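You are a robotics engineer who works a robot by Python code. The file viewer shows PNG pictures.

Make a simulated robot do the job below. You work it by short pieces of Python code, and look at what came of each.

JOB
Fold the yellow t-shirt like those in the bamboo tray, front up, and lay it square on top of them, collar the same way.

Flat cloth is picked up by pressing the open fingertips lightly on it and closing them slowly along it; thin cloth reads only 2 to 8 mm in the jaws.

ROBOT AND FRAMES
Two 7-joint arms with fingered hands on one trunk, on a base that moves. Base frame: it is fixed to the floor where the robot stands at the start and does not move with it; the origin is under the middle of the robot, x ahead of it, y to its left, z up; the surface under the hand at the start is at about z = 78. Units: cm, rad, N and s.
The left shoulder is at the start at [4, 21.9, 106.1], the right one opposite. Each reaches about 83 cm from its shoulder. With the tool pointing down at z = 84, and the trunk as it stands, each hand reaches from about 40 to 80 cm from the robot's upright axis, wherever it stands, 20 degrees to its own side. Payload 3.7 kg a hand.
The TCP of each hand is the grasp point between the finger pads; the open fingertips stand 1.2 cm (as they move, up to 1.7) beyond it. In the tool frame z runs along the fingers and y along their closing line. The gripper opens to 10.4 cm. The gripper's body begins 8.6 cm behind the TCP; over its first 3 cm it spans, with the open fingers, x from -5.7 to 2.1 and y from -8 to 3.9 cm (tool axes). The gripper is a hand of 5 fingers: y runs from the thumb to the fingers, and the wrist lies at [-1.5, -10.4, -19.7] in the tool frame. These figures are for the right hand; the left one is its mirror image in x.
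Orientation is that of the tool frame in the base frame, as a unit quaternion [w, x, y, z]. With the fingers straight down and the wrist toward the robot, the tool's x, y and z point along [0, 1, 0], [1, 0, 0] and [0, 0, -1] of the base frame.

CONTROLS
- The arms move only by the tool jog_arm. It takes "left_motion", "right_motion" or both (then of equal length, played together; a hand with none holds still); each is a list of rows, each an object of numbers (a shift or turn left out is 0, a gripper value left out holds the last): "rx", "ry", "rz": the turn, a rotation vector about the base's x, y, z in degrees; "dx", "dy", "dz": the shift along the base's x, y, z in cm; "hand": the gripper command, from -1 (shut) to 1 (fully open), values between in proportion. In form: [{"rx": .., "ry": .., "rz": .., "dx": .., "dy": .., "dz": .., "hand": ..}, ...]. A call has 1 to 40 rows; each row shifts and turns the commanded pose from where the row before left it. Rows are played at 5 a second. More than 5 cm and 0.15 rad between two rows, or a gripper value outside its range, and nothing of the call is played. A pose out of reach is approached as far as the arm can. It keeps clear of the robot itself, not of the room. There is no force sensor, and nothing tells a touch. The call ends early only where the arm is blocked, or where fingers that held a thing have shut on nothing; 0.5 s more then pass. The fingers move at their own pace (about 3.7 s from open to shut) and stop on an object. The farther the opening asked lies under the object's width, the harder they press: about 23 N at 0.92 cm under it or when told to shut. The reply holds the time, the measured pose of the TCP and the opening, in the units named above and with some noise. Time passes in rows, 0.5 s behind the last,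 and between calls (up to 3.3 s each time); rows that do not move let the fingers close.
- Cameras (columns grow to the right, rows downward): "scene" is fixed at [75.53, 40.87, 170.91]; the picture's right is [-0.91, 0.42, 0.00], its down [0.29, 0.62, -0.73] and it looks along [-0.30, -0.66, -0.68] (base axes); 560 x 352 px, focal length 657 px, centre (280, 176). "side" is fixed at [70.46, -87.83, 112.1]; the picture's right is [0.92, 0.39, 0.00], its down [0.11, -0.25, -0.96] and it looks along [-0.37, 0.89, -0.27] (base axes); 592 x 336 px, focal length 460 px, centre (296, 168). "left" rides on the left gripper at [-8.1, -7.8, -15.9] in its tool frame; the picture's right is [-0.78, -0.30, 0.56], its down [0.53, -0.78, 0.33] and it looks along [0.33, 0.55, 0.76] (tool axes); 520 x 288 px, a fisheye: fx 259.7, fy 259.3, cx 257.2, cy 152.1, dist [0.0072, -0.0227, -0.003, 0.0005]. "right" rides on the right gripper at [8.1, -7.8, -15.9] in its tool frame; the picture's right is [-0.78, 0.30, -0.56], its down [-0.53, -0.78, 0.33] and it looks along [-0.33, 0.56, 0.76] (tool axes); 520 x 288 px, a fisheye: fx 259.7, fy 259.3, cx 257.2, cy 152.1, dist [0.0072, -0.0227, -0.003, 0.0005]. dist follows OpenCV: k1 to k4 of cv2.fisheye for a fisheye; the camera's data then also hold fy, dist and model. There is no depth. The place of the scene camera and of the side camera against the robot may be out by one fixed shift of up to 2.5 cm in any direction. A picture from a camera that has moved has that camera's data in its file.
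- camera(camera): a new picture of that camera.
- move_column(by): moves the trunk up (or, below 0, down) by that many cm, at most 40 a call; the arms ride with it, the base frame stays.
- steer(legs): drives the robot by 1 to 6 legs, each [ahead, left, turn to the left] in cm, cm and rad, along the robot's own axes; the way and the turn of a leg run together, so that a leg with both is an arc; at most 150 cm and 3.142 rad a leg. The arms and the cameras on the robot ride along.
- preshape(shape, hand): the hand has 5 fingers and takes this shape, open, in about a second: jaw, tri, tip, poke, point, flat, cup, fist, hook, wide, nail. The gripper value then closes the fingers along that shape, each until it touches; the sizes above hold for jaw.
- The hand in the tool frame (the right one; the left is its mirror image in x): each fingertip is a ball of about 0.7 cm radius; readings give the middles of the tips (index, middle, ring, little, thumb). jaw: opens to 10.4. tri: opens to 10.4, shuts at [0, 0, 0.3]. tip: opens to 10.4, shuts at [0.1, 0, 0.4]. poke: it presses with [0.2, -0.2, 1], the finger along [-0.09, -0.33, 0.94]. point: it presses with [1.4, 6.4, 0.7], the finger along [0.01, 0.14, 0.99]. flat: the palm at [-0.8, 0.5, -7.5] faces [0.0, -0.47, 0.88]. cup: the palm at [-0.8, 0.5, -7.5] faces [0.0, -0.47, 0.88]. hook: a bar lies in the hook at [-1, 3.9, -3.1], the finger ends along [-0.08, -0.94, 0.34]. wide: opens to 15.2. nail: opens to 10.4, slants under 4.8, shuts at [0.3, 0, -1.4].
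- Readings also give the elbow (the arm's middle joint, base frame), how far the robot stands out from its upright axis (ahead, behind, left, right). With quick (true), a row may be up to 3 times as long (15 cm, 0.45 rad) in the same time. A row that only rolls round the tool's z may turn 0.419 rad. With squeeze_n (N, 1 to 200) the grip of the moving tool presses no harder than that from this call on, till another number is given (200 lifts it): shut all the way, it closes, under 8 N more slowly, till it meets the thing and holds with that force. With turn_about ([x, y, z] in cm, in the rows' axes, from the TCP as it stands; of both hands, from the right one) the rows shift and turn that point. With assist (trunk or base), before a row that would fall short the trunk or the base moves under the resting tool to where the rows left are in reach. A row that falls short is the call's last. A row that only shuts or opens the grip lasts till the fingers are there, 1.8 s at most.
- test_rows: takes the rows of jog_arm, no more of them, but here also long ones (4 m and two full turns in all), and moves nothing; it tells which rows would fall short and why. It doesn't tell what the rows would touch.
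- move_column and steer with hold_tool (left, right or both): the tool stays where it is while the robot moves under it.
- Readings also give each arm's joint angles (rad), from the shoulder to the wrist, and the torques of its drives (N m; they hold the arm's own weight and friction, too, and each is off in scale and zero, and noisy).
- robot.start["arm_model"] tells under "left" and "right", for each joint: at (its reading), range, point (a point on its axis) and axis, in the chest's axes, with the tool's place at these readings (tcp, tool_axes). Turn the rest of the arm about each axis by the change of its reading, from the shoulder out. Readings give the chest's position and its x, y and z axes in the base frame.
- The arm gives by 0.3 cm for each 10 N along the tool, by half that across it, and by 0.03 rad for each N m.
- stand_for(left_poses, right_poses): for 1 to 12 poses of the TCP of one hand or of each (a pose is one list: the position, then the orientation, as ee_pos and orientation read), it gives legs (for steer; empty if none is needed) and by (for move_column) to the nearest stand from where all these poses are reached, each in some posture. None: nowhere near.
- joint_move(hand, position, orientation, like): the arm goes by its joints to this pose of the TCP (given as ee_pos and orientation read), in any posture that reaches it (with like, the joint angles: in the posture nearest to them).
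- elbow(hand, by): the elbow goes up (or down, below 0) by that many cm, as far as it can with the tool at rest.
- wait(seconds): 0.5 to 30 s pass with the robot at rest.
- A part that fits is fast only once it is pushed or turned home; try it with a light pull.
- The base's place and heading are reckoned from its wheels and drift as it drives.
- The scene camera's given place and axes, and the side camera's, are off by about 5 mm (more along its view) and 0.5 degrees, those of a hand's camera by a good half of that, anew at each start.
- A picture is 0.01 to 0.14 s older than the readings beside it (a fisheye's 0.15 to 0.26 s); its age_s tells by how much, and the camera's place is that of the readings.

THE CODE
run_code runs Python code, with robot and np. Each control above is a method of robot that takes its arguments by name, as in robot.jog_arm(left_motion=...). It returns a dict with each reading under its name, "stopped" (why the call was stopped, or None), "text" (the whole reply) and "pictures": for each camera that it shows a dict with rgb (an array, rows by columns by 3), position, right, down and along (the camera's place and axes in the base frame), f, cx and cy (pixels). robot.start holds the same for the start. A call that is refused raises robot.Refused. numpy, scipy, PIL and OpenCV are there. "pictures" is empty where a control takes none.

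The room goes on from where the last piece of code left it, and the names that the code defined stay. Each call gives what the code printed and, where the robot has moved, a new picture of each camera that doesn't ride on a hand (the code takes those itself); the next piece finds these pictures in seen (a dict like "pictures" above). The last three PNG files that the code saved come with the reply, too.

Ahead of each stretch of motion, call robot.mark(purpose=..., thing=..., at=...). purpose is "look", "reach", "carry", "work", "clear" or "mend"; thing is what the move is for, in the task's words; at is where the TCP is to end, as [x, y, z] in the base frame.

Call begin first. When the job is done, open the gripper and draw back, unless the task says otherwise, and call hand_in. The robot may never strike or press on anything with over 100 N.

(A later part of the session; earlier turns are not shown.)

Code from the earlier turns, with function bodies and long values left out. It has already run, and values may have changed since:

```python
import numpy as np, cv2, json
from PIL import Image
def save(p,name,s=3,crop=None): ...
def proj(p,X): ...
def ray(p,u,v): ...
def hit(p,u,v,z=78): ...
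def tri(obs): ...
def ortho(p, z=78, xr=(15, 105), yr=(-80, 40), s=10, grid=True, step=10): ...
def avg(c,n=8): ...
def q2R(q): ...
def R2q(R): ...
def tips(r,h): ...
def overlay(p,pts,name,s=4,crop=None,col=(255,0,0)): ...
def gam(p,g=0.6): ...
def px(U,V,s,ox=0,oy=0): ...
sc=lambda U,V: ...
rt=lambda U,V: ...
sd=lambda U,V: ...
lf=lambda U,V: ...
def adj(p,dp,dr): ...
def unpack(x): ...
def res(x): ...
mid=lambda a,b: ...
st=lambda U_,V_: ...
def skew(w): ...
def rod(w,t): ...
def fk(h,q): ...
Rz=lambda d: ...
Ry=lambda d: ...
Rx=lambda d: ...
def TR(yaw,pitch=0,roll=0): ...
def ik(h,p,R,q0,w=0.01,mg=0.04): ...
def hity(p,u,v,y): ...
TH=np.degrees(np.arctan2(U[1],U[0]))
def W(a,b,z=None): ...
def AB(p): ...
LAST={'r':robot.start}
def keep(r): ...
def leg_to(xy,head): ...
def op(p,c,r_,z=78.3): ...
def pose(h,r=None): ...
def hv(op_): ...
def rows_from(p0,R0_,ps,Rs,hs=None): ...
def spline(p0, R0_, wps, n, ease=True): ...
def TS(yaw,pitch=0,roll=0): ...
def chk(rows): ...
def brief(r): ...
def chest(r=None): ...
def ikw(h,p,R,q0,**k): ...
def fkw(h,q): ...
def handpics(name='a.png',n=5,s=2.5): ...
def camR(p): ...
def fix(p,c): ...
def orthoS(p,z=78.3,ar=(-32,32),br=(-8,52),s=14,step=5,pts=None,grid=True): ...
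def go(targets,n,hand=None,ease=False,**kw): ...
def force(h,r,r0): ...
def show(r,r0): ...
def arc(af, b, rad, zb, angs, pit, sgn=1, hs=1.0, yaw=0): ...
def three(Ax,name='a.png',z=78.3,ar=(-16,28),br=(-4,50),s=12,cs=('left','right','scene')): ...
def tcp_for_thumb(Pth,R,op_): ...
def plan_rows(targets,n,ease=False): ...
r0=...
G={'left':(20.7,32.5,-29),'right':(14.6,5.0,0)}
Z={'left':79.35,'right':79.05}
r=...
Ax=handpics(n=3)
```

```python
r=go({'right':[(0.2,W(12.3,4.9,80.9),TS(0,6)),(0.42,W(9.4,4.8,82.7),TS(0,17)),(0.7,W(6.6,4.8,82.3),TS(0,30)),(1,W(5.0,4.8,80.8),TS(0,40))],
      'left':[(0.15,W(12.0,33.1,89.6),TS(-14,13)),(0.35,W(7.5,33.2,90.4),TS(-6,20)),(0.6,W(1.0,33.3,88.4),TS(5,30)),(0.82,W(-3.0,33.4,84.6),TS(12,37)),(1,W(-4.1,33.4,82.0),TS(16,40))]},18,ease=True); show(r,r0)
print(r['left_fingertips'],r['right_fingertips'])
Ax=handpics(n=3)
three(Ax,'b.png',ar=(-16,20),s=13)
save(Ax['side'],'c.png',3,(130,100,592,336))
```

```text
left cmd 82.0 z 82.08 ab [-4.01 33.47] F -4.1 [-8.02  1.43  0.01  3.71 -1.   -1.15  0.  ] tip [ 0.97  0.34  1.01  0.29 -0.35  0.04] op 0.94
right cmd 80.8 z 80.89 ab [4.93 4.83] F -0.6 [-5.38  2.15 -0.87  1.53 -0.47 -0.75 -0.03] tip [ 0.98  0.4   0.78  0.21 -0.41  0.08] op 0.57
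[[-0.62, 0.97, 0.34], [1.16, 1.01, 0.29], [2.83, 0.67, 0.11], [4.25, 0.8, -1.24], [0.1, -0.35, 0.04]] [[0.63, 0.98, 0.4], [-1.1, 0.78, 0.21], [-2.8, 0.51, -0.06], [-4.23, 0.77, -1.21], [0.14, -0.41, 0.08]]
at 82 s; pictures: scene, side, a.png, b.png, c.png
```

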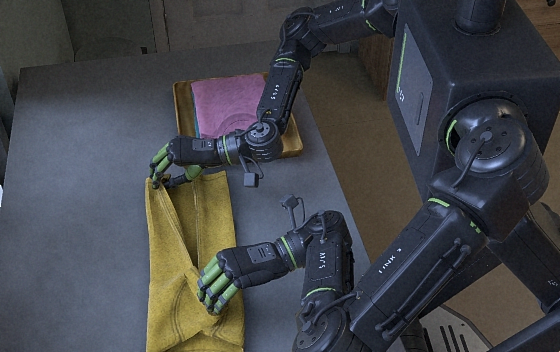

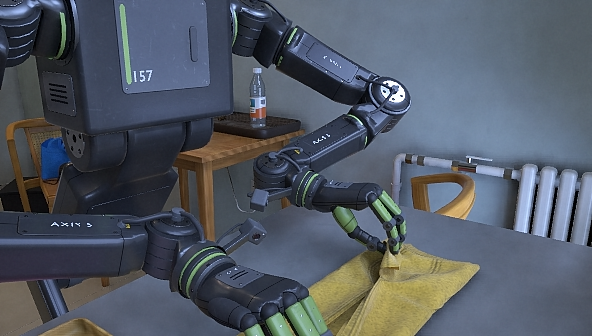

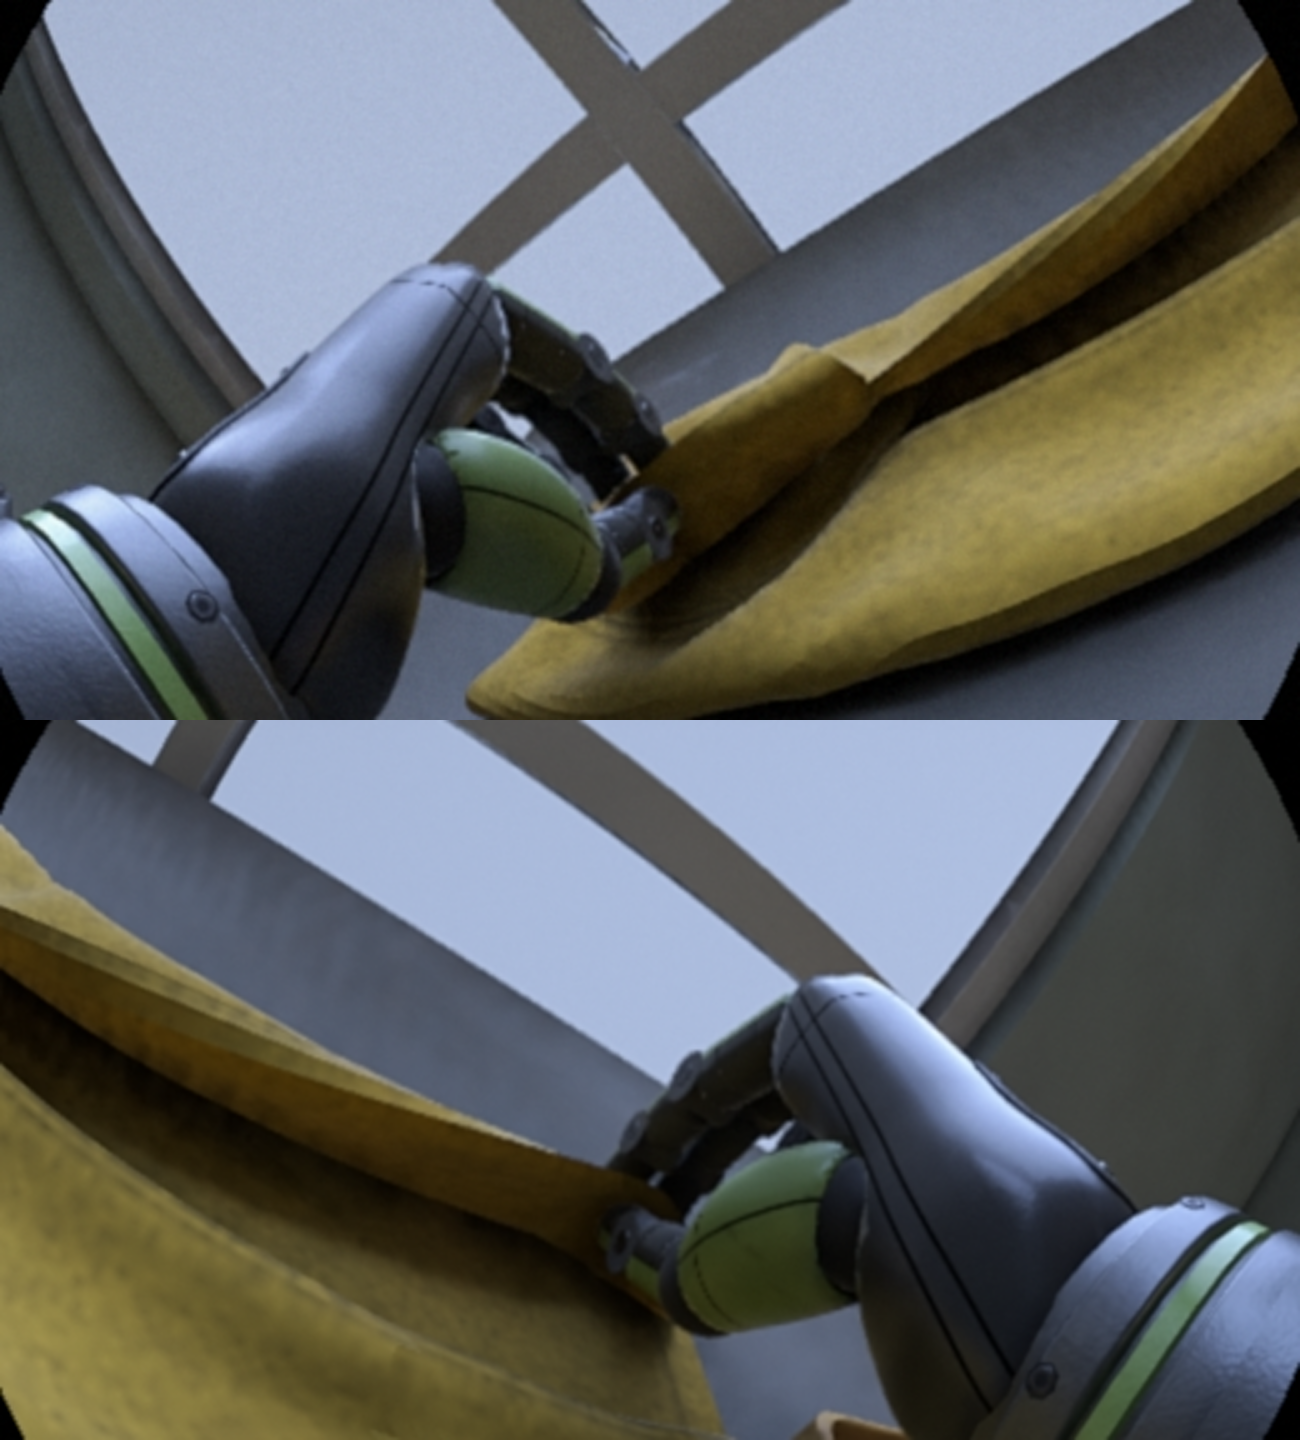

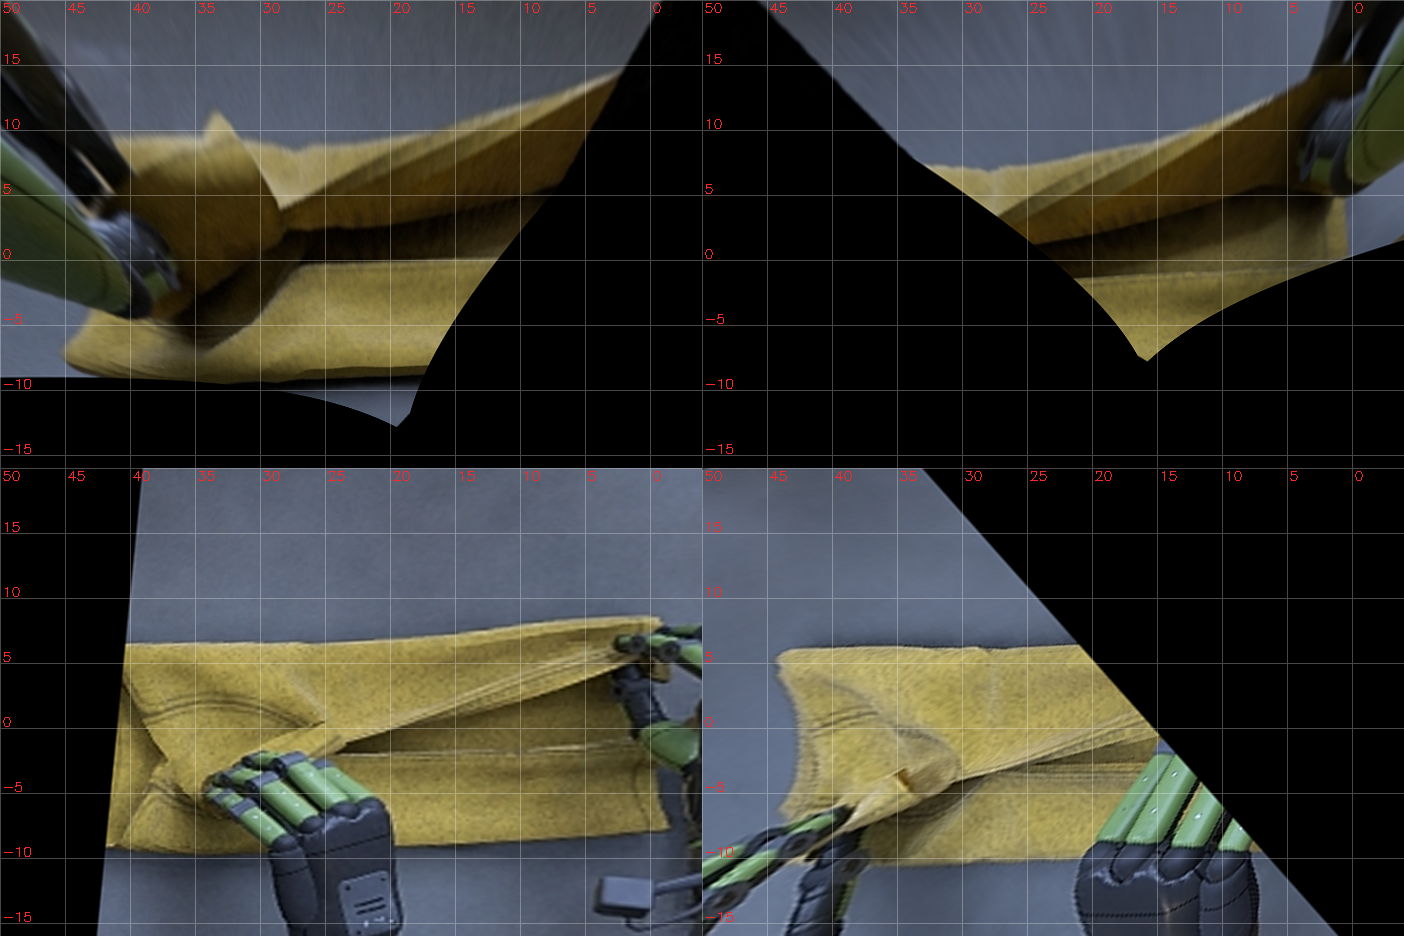

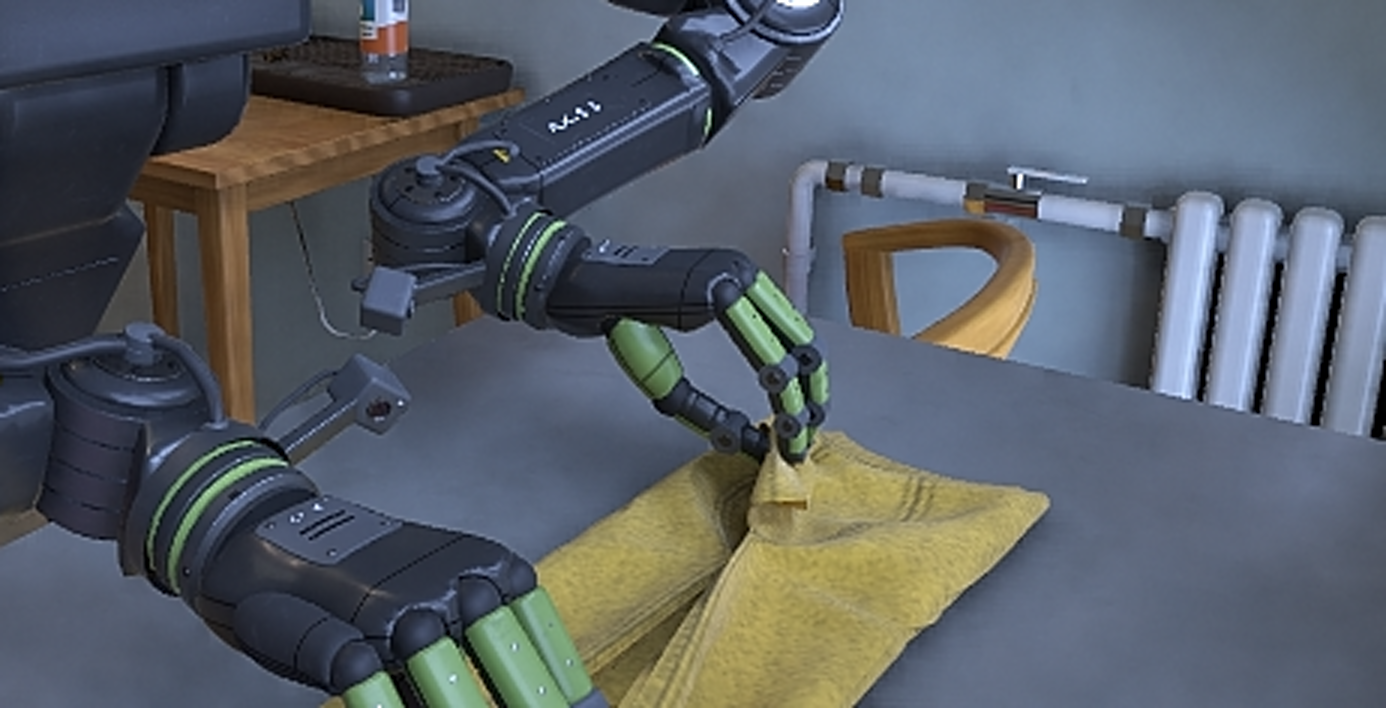

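```python
robot.mark(purpose='clear',thing='lay down and let go of the far flap of the yellow t-shirt',at=W(-10,31,86).round(1).tolist())
tt={'right':[(0.13,W(5.0,4.8,80.5),TS(0,38)),(0.42,W(3.4,4.8,80.6),TS(0,16)),(0.85,W(-2.6,4.6,80.45),TS(0,-8)),(1,W(-4,4.6,83.5),TS(0,-8))],
    'left':[(0.13,W(-3.6,33.4,81.4),TS(16,38)),(0.42,W(-5.0,33.0,81.6),TS(14,16)),(0.85,W(-9.6,32.0,81.5),TS(8,-8)),(1,W(-10.5,31.5,84.5),TS(0,-8))]}
t=robot.test_rows(**plan_rows(tt,20))['text']; print(t)
if 'fall short' not in t:
    r=go(tt,20,hand=[0,0]+[3.2]*18); show(r,r0)
    Ax=handpics(n=4)
    three(Ax,'b.png',z=78.8,ar=(-16,20),s=13)
    save(Ax['side'],'c.png',3,(130,100,592,336))
```

```text
every row is in reach
left fingertips at the last pose, as now bent (base frame): [[54.7, -23.8, 84.1], [55.3, -22.2, 84.1], [55.6, -20.5, 84.4], [56.3, -19.2, 85.7], [53.7, -22.8, 84.6]]
right fingertips at the last pose, as now bent (base frame): [[52.5, -50.2, 83.0], [51.8, -51.7, 83.1], [51.0, -53.3, 83.5], [50.9, -54.8, 84.6], [51.0, -50.2, 83.5]]
left cmd 84.5 z 84.62 ab [-10.5   31.61] F 0.2 [-7.26  1.49  0.56  2.08 -0.66 -0.52  0.01] tip [ 2.24  0.45  2.3   0.34 -2.37  0.24] op 3.07
right cmd 83.5 z 83.58 ab [-4.08  4.6 ] F 3.5 [-4.26  0.78 -0.18 -0.18  0.06 -0.19 -0.05] tip [ 2.32  0.42  2.27  0.35 -2.41  0.3 ] op 3.17
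at 86 s; pictures: scene, side, a.png, b.png, c.png
```

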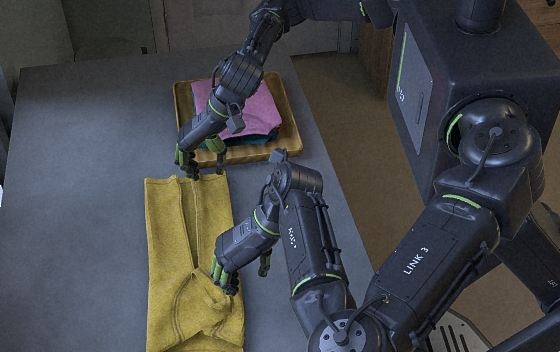

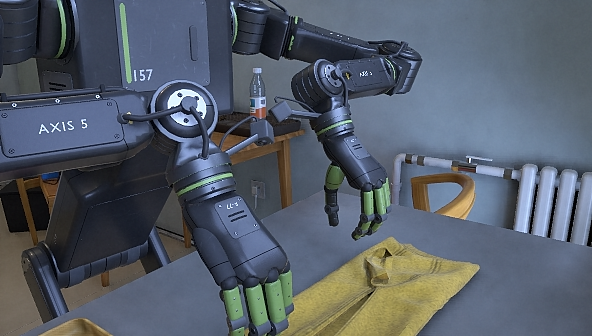

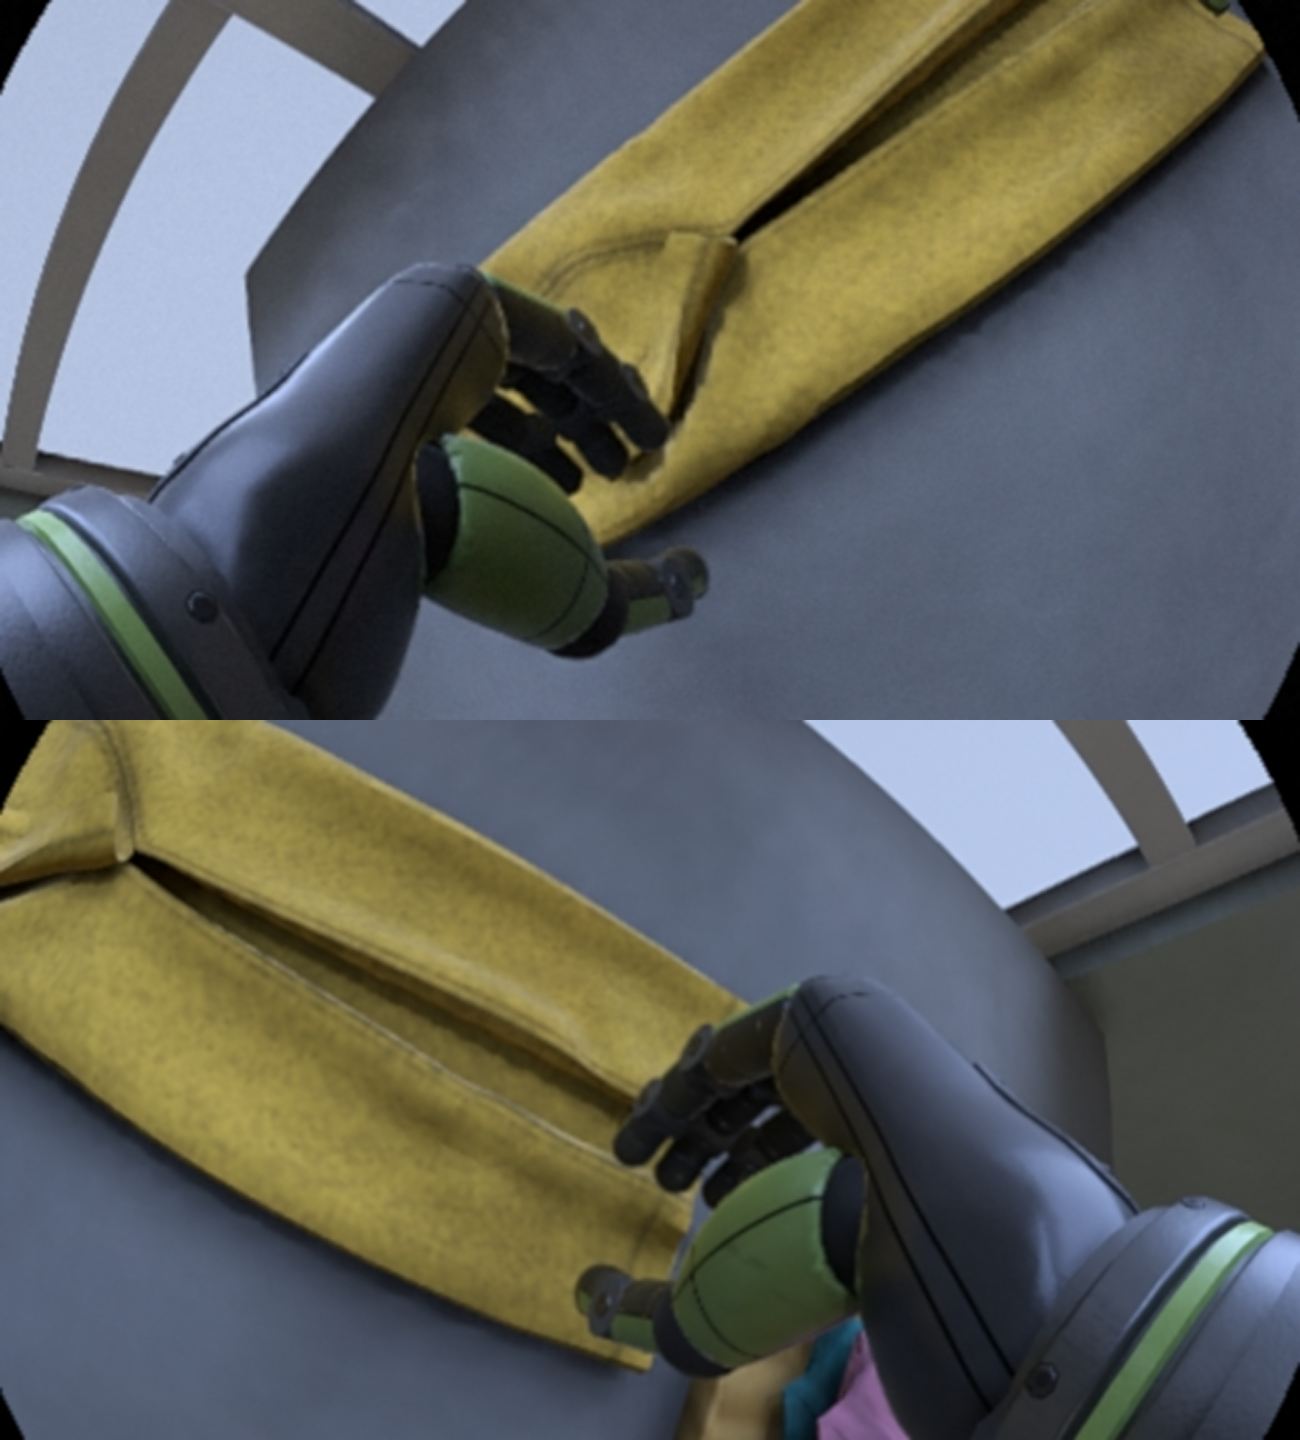

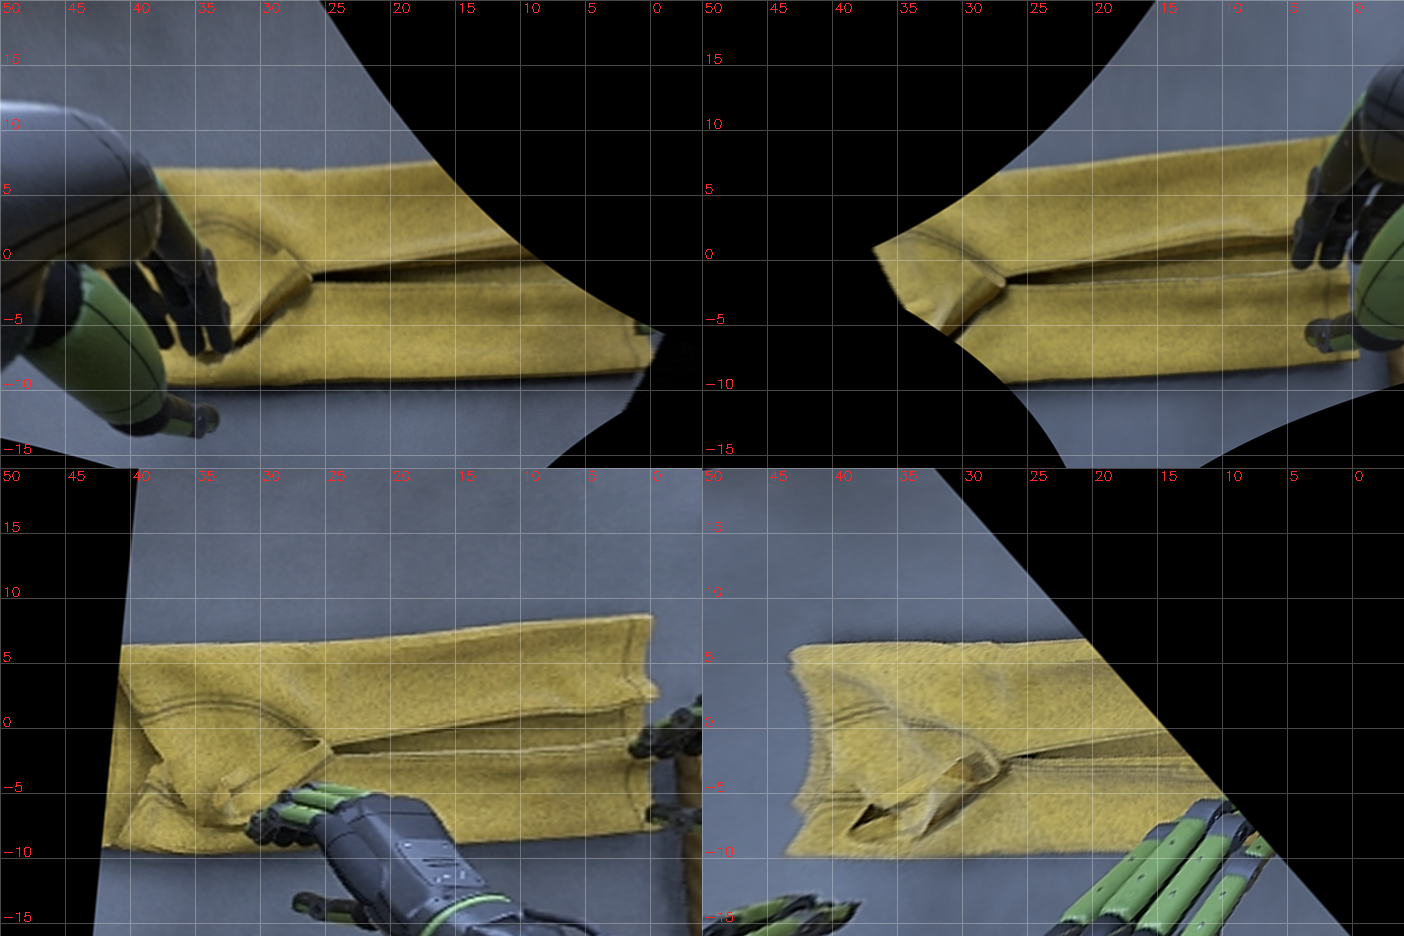

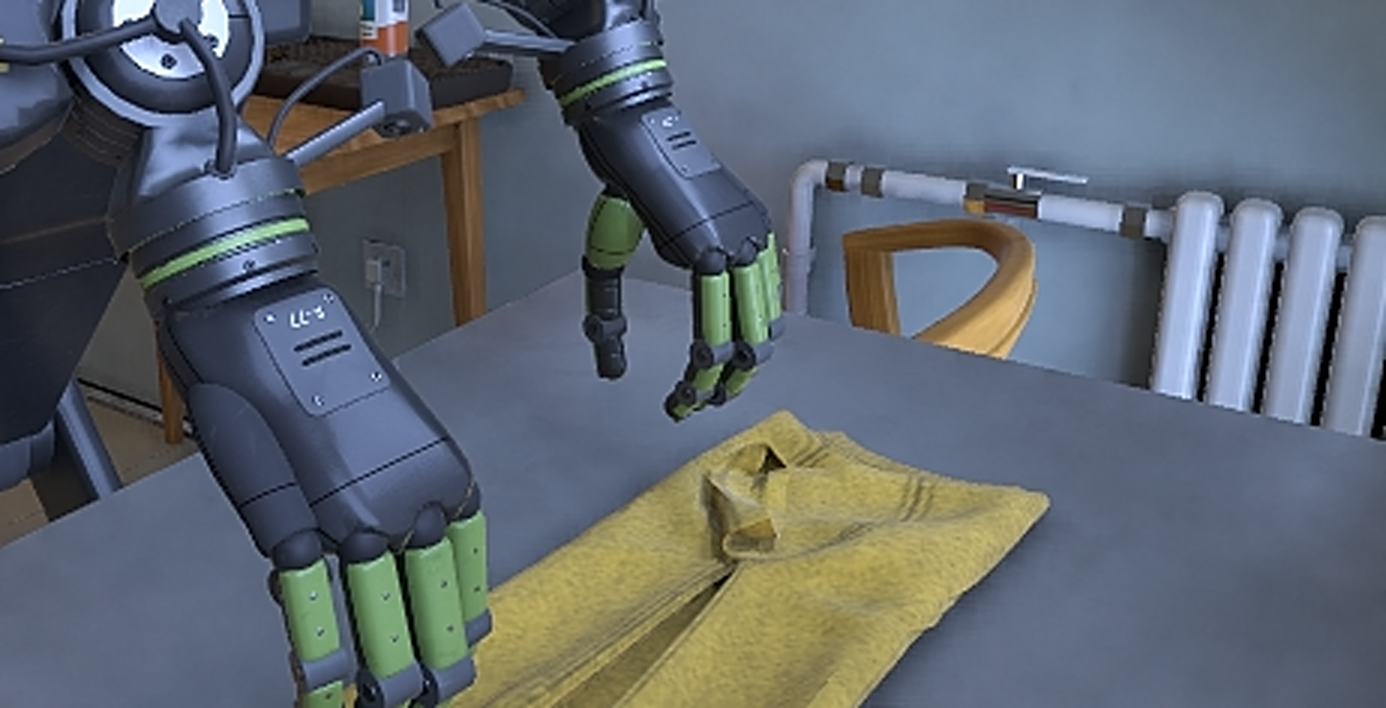

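```python
def path_ik(h,poses,q,cz=None,base=None):
    c,Rc=chest()
    if cz is not None: c=c.copy(); c[2]=cz
    if base is not None: c=np.r_[W(base[0],base[1]),c[2]]; Rc=Rz(TH+base[2])
    out=[]
    for p,R in poses:
        q,e,er,pts=ik(h,Rc.T@(p-c),Rc.T@R,q); out.append((q,e,er,c+pts@Rc.T))
    return out
HR=[(W(-5,2.4,83),TS(45)),(W(-5,2.4,79),TS(90,3)),(W(-5.5,12,92),TS(90,-8)),(W(-6,23,96),TS(90,-15)),(W(-6.5,35,91),TS(90,-22)),(W(-7,40.5,82),TS(90,-28)),(W(-7,47,81.5),TS(90,0))]
HL=[(W(0,15,86),TS(-45)),(W(5.5,2.2,79),TS(-88)),(W(5,12,92),TS(-88,10)),(W(4.5,23,96),TS(-88,20)),(W(4,35,91),TS(-88,30)),(W(3.5,40.5,82),TS(-88,38)),(W(3.5,47,81.5),TS(-88,-5))]
for cz,base in [(115,None),(108,None),(108,(-47.5,22,0))]:
    print(cz,base)
    for h,H in [('right',HR),('left',HL)]:
        for q,e,er,pts in path_ik(h,H,np.array(LAST['r'][h+'_joint angles']),cz,base): print('  ',h,q.round(2),round(e,1),round(er,2),'elbow',AB(pts[3]).round(0),pts[3][2].round(0))
Image.fromarray(np.hstack([orthoS(gam(fix(Ax[c],c),.8),z=z,ar=(-14,14),br=(-8,12),s=30) for c,z in [('scene',78.3),('right',78.3)]])).save('a.png')
```

```text
115 None
   right [ 1.05  1.06 -1.38  2.06  1.05 -0.82  0.29] 0.0 0.0 elbow [-29. -29.] 107.0
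   right [ 0.88  0.9  -1.16  1.66  1.75 -1.05 -1.07] 0.0 0.0 elbow [-27. -26.] 102.0
   right [ 1.25  0.65 -1.22  1.83  1.58 -1.32 -0.47] 0.0 0.0 elbow [-19. -20.] 107.0
   right [ 1.42  0.27 -1.29  1.65  1.53 -1.44 -0.22] 0.0 0.0 elbow [-13.  -9.] 111.0
   right [ 1.42 -0.17 -1.43  1.21  1.43 -1.42 -0.21] 0.0 0.0 elbow [-13.   5.] 111.0
   right [ 1.3  -0.36 -1.57  0.94  1.34 -1.3  -0.27] 1.7 0.04 elbow [-16.  10.] 107.0
   right [ 1.15 -0.33 -1.45  0.92  1.35 -0.93 -0.42] 0.0 0.0 elbow [-17.  10.] 103.0
   left [ 1.32  0.4  -1.56  1.74  0.93 -1.    0.69] 0.0 0.0 elbow [-15.  52.] 107.0
   left [ 1.15 -0.27 -1.18  0.52  1.47 -1.03 -0.97] 0.0 0.0 elbow [-16.  31.] 103.0
   left [ 1.17  0.21 -1.04  1.22  1.56 -1.18 -0.74] 0.0 0.0 elbow [-14.  46.] 104.0
   left [ 1.06  0.5  -0.84  1.4   1.78 -1.25 -0.89] 0.0 0.0 elbow [-18.  55.] 102.0
   left [ 0.83  0.67 -0.63  1.27  2.02 -1.37 -1.29] 0.0 0.0 elbow [-24.  60.] 99.0
   left [ 0.74  0.61 -0.56  0.87  2.12 -1.54 -1.7 ] 0.0 0.0 elbow [-24.  58.] 96.0
   left [ 0.89  0.75 -0.79  1.23  1.56 -1.48 -1.27] 0.0 0.0 elbow [-24.  62.] 101.0
108 None
   right [ 1.11  1.08 -1.22  2.14  1.2  -1.    0.26] 0.0 0.0 elbow [-29. -30.] 101.0
   right [ 0.96  0.94 -1.07  1.76  1.77 -1.17 -0.94] 0.0 0.0 elbow [-27. -27.] 97.0
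   right [ 1.36  0.63 -1.13  1.82  1.69 -1.45 -0.41] 0.0 0.0 elbow [-17. -20.] 103.0
   right [ 1.55  0.24 -1.22  1.6   1.64 -1.54 -0.21] 0.0 0.0 elbow [-12.  -8.] 108.0
   right [ 1.55 -0.18 -1.36  1.2   1.53 -1.5  -0.2 ] 0.0 0.0 elbow [-13.   5.] 108.0
   right [ 1.47 -0.36 -1.57  0.98  1.51 -1.36 -0.24] 1.4 0.03 elbow [-15.  10.] 105.0
   right [ 1.32 -0.3  -1.46  1.03  1.46 -0.98 -0.32] 0.0 0.0 elbow [-15.   9.] 101.0
   left [ 1.4   0.4  -1.43  1.79  1.05 -1.14  0.65] 0.0 0.0 elbow [-14.  52.] 103.0
   left [ 1.25 -0.19 -1.19  0.72  1.47 -1.12 -0.79] 0.0 0.0 elbow [-14.  33.] 99.0
   left [ 1.29  0.2  -1.02  1.24  1.61 -1.26 -0.65] 0.0 0.0 elbow [-13.  46.] 100.0
   left [ 1.19  0.49 -0.82  1.4   1.81 -1.33 -0.77] 0.0 0.0 elbow [-16.  55.] 99.0
   left [ 0.94  0.7  -0.61  1.34  2.03 -1.41 -1.13] 0.0 0.0 elbow [-22.  61.] 94.0
   left [ 0.76  0.69 -0.53  1.07  2.14 -1.51 -1.5 ] 0.0 0.0 elbow [-25.  61.] 91.0
   left [ 0.99  0.79 -0.77  1.31  1.6  -1.59 -1.17] 0.0 0.0 elbow [-23.  63.] 96.0
108 (-47.5, 22, 0)
   right [ 1.08  1.17 -1.19  2.12  1.28 -0.96  0.16] 0.0 0.0 elbow [-31. -28.] 102.0
   right [ 0.94  1.   -1.05  1.75  1.83 -1.19 -1.02] 0.0 0.0 elbow [-28. -25.] 98.0
   right [ 1.35  0.71 -1.12  1.85  1.72 -1.46 -0.46] 0.0 0.0 elbow [-19. -19.] 103.0
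   right [ 1.53  0.33 -1.21  1.67  1.66 -1.55 -0.22] 0.0 0.0 elbow [-13.  -8.] 108.0
   right [ 1.54 -0.08 -1.36  1.32  1.54 -1.51 -0.18] 0.0 0.0 elbow [-12.   5.] 108.0
   right [ 1.43 -0.33 -1.51  1.    1.44 -1.43 -0.25] 0.0 0.0 elbow [-15.  13.] 104.0
   right [ 1.26 -0.2  -1.39  1.18  1.37 -1.04 -0.28] 0.0 0.0 elbow [-14.   9.] 99.0
   left [ 1.4   0.31 -1.44  1.73  1.03 -1.15  0.68] 0.0 0.0 elbow [-13.  52.] 103.0
   left [ 1.26 -0.32 -1.15  0.54  1.45 -1.11 -0.85] 0.0 0.0 elbow [-15.  32.] 100.0
   left [ 1.29  0.12 -1.    1.18  1.56 -1.26 -0.63] 0.0 0.0 elbow [-13.  46.] 100.0
   left [ 1.18  0.41 -0.8   1.4   1.75 -1.32 -0.73] 0.0 0.0 elbow [-16.  56.] 98.0
   left [ 0.92  0.64 -0.59  1.38  1.96 -1.38 -1.07] 0.0 0.0 elbow [-22.  62.] 93.0
   left [ 0.72  0.64 -0.49  1.15  2.08 -1.47 -1.44] 0.0 0.0 elbow [-25.  62.] 90.0
   left [ 0.97  0.74 -0.74  1.36  1.55 -1.59 -1.09] 0.0 0.0 elbow [-23.  64.] 95.0
at 86 s; pictures: a.png
```

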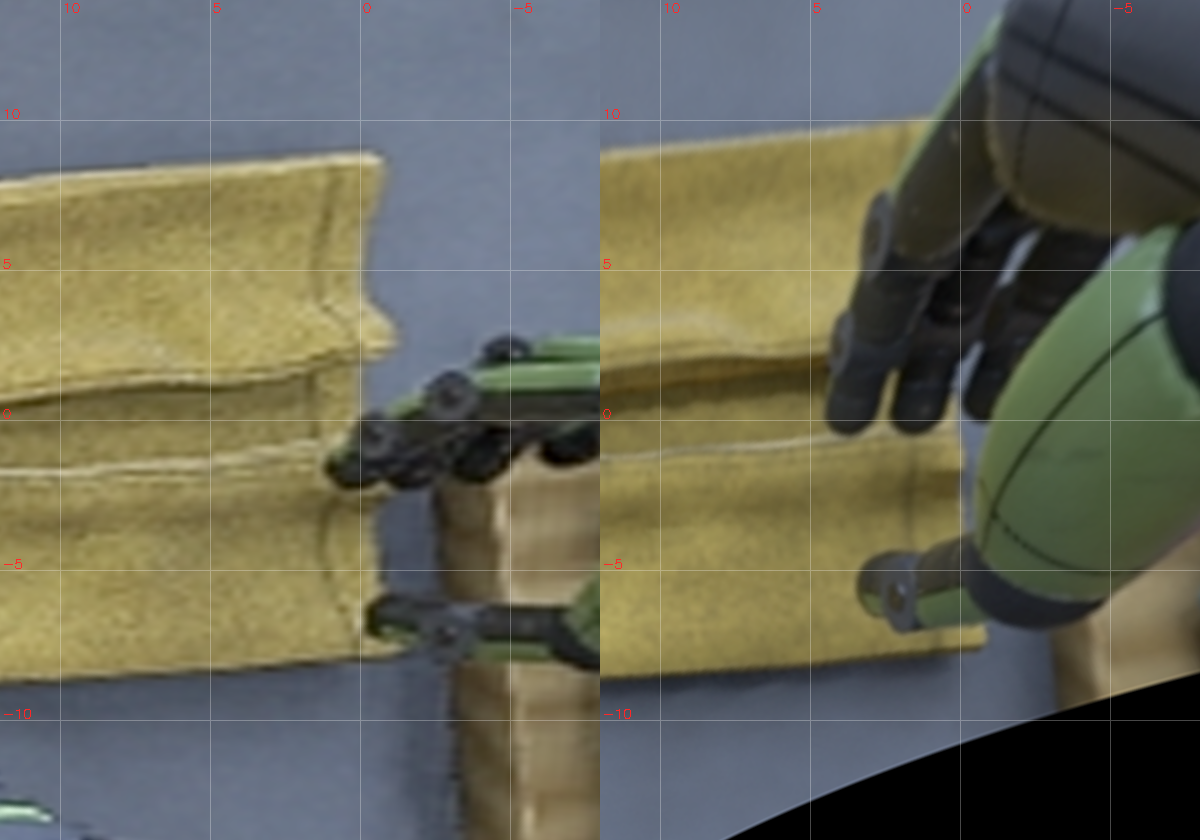

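```python
robot.mark(purpose='reach',thing='hem of the yellow t-shirt',at=W(-5,2.3,79).round(1).tolist())
tt={'right':[(0.7,W(-5,3.0,83.6),TS(72,0)),(1,W(-5,2.4,81.3),TS(86,3))],
    'left':[(0.35,W(-1,20,86),TS(-40,-3)),(0.75,W(5.4,5,84.5),TS(-78,0)),(1,W(5.6,2.2,81.3),TS(-84,0))]}
m=plan_rows(tt,18,True); print([chk(v) for v in m.values()])
t=robot.test_rows(**m)['text']; print(t)
if 'fall short' not in t:
    r0=go(tt,18,hand=3.8,ease=True); brief(r0)
    Ax=handpics(n=4)
    tp=np.vstack([tips(r0,'left'),tips(r0,'right')])
    Image.fromarray(np.hstack([orthoS(gam(fix(Ax[c],c),.8),z=z,ar=(-14,14),br=(-8,14),s=30,pts=tips(r0,c)) for c,z in [('left',78.5),('right',78.3)]])).save('b.png')
```

```text
[(np.float64(0.5), np.float64(0.127)), (np.float64(3.46), np.float64(0.143))]
every row is in reach
left fingertips at the last pose, as now bent (base frame): [[58.7, -58.0, 81.0], [60.4, -58.3, 81.0], [62.0, -58.8, 81.4], [63.4, -59.2, 82.6], [60.4, -53.5, 81.1]]
right fingertips at the last pose, as now bent (base frame): [[50.1, -49.9, 81.1], [51.7, -50.5, 81.1], [53.3, -51.1, 81.5], [54.7, -51.6, 82.7], [48.8, -54.4, 80.9]]
left ab [5.61 2.3 ] z 81.33 open 3.66 tipz [80.89 80.94 81.3  82.46 81.01] q [1.239, -0.154, -1.426, 0.723, 1.635, -0.93, -0.754] tq [16.57, -3.0, 5.22, 2.35, 0.46, 0.6, -0.04]
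right ab [-5.07  2.41] z 81.37 open 3.7 tipz [81.16 81.09 81.51 82.71 80.97] q [1.066, 0.967, -1.37, 1.747, 1.813, -0.925, -0.953] tq [12.0, 3.45, 7.91, 3.46, 0.43, 0.46, 0.03]
stopped None clock 90.7 chest [14.91, -22.95, 115.18]
at 91 s; pictures: scene, side, a.png, b.png
```

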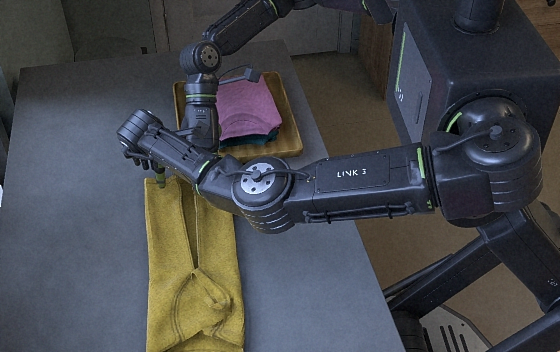

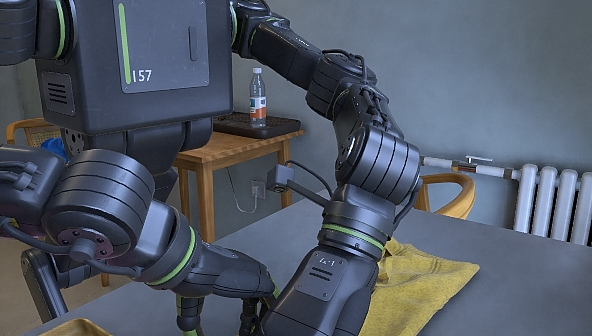

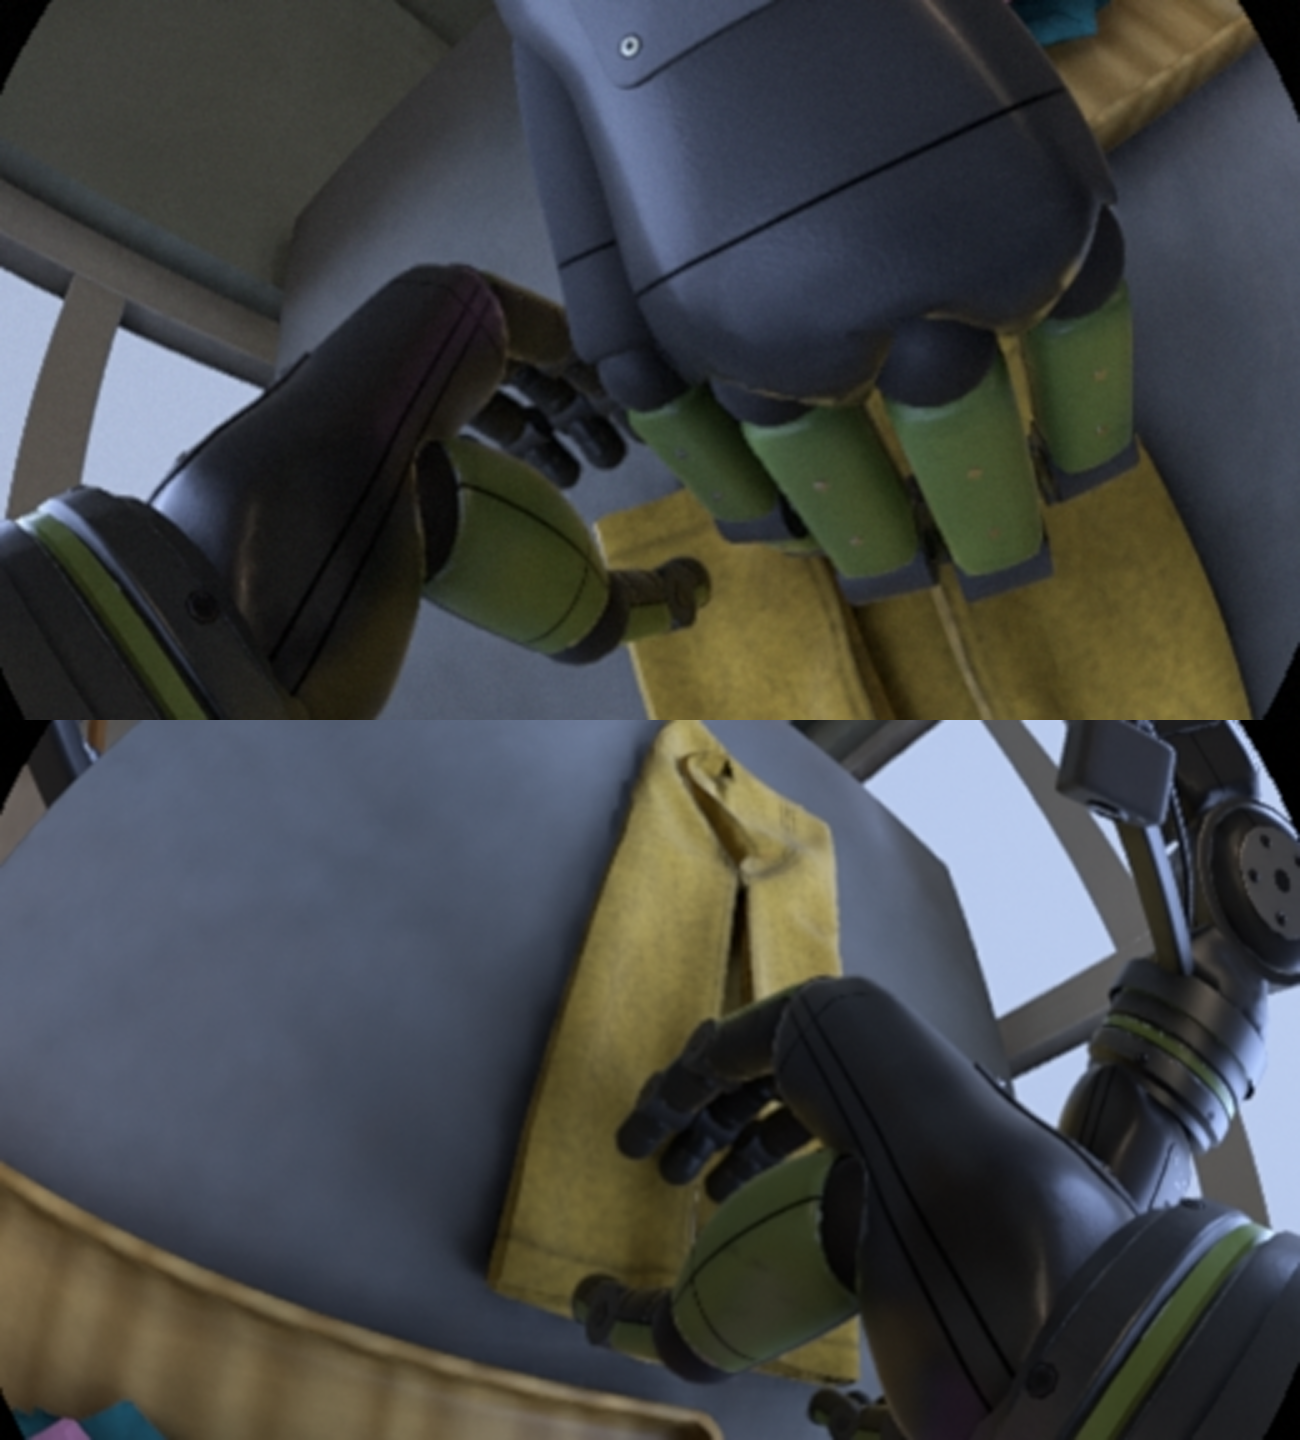

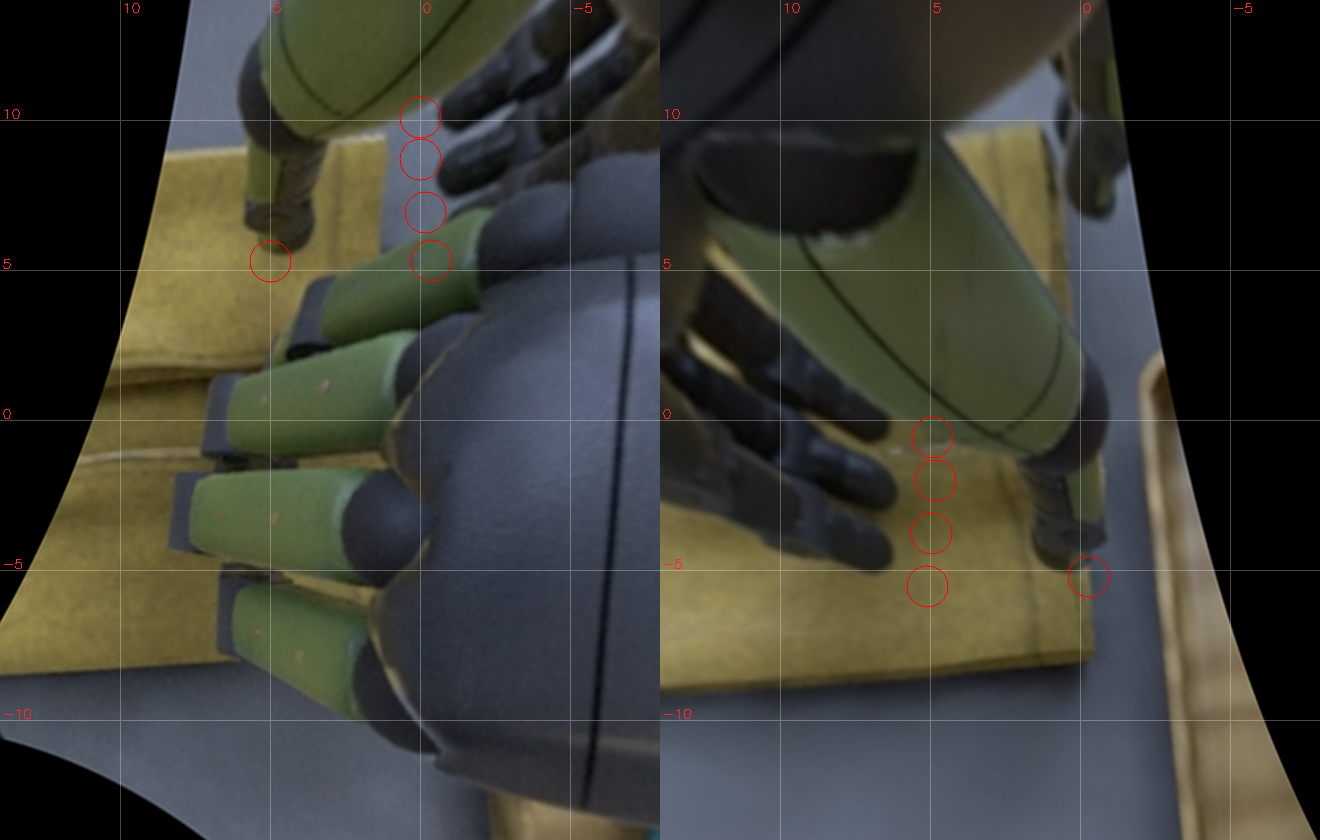

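```python
G={'left':(5.5,2.7,TS(-85,0)),'right':(-5.0,2.05,TS(87,3))}
r0=go({h:(W(G[h][0],G[h][1],80.0),G[h][2]) for h in G},3); show(r0,r0)
Z={'left':79.15,'right':79.0}
r=go({h:(W(G[h][0],G[h][1],Z[h]),G[h][2]) for h in G},2); show(r,r0)
for i in range(3):
    low=[h for h in G if force(h,r,r0)[0]<2.5 and pose(h)[0][2]-Z[h]<0.27]
    if not low: break
    for h in low: Z[h]-=0.25
    r=go({h:(W(G[h][0],G[h][1],Z[h]),G[h][2]) for h in low},1); show(r,r0)
Ax=handpics(n=3)
```

```text
left cmd 80.0 z 80.09 ab [5.49 2.73] F 0.0 [0. 0. 0. 0. 0. 0. 0.] tip [ 2.64  0.45  2.6   0.4  -2.72  0.31] op 3.66
right cmd 80.0 z 80.04 ab [-5.11  2.11] F 0.0 [0. 0. 0. 0. 0. 0. 0.] tip [ 2.61  0.35  2.6   0.42 -2.72  0.25] op 3.7
left cmd 79.15 z 79.37 ab [5.51 2.75] F 1.8 [-0.1   0.34 -0.77 -0.43 -0.23 -0.07 -0.07] tip [ 2.64  0.45  2.6   0.4  -2.72  0.31] op 3.68
right cmd 79.0 z 79.06 ab [-5.04  2.09] F 1.0 [-0.25 -0.46 -0.35 -0.45 -0.05 -0.09 -0.03] tip [ 2.61  0.35  2.6   0.42 -2.72  0.25] op 3.71
left cmd 78.9 z 79.3 ab [5.54 2.73] F 5.3 [-2.26  1.   -1.33 -1.17 -0.49 -0.2  -0.13] tip [ 2.64  0.45  2.6   0.4  -2.72  0.31] op 3.71
right cmd 78.75 z 78.97 ab [-5.07  2.12] F 2.0 [-1.25 -0.58 -0.71 -0.56 -0.05 -0.14 -0.08] tip [ 2.61  0.35  2.6   0.42 -2.72  0.25] op 3.74
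left cmd 78.9 z 79.22 ab [5.52 2.74] F 3.8 [-2.04  0.98 -1.44 -0.51 -0.37  0.07 -0.13] tip [ 2.64  0.45  2.6   0.4  -2.73  0.19] op 4.05
right cmd 78.5 z 78.89 ab [-5.04  2.1 ] F 5.5 [-2.11  0.09 -2.1  -1.19 -0.42 -0.21 -0.12] tip [ 2.61  0.35  2.6   0.42 -2.72  0.25] op 3.78
at 94 s; pictures: scene, side, a.png
```

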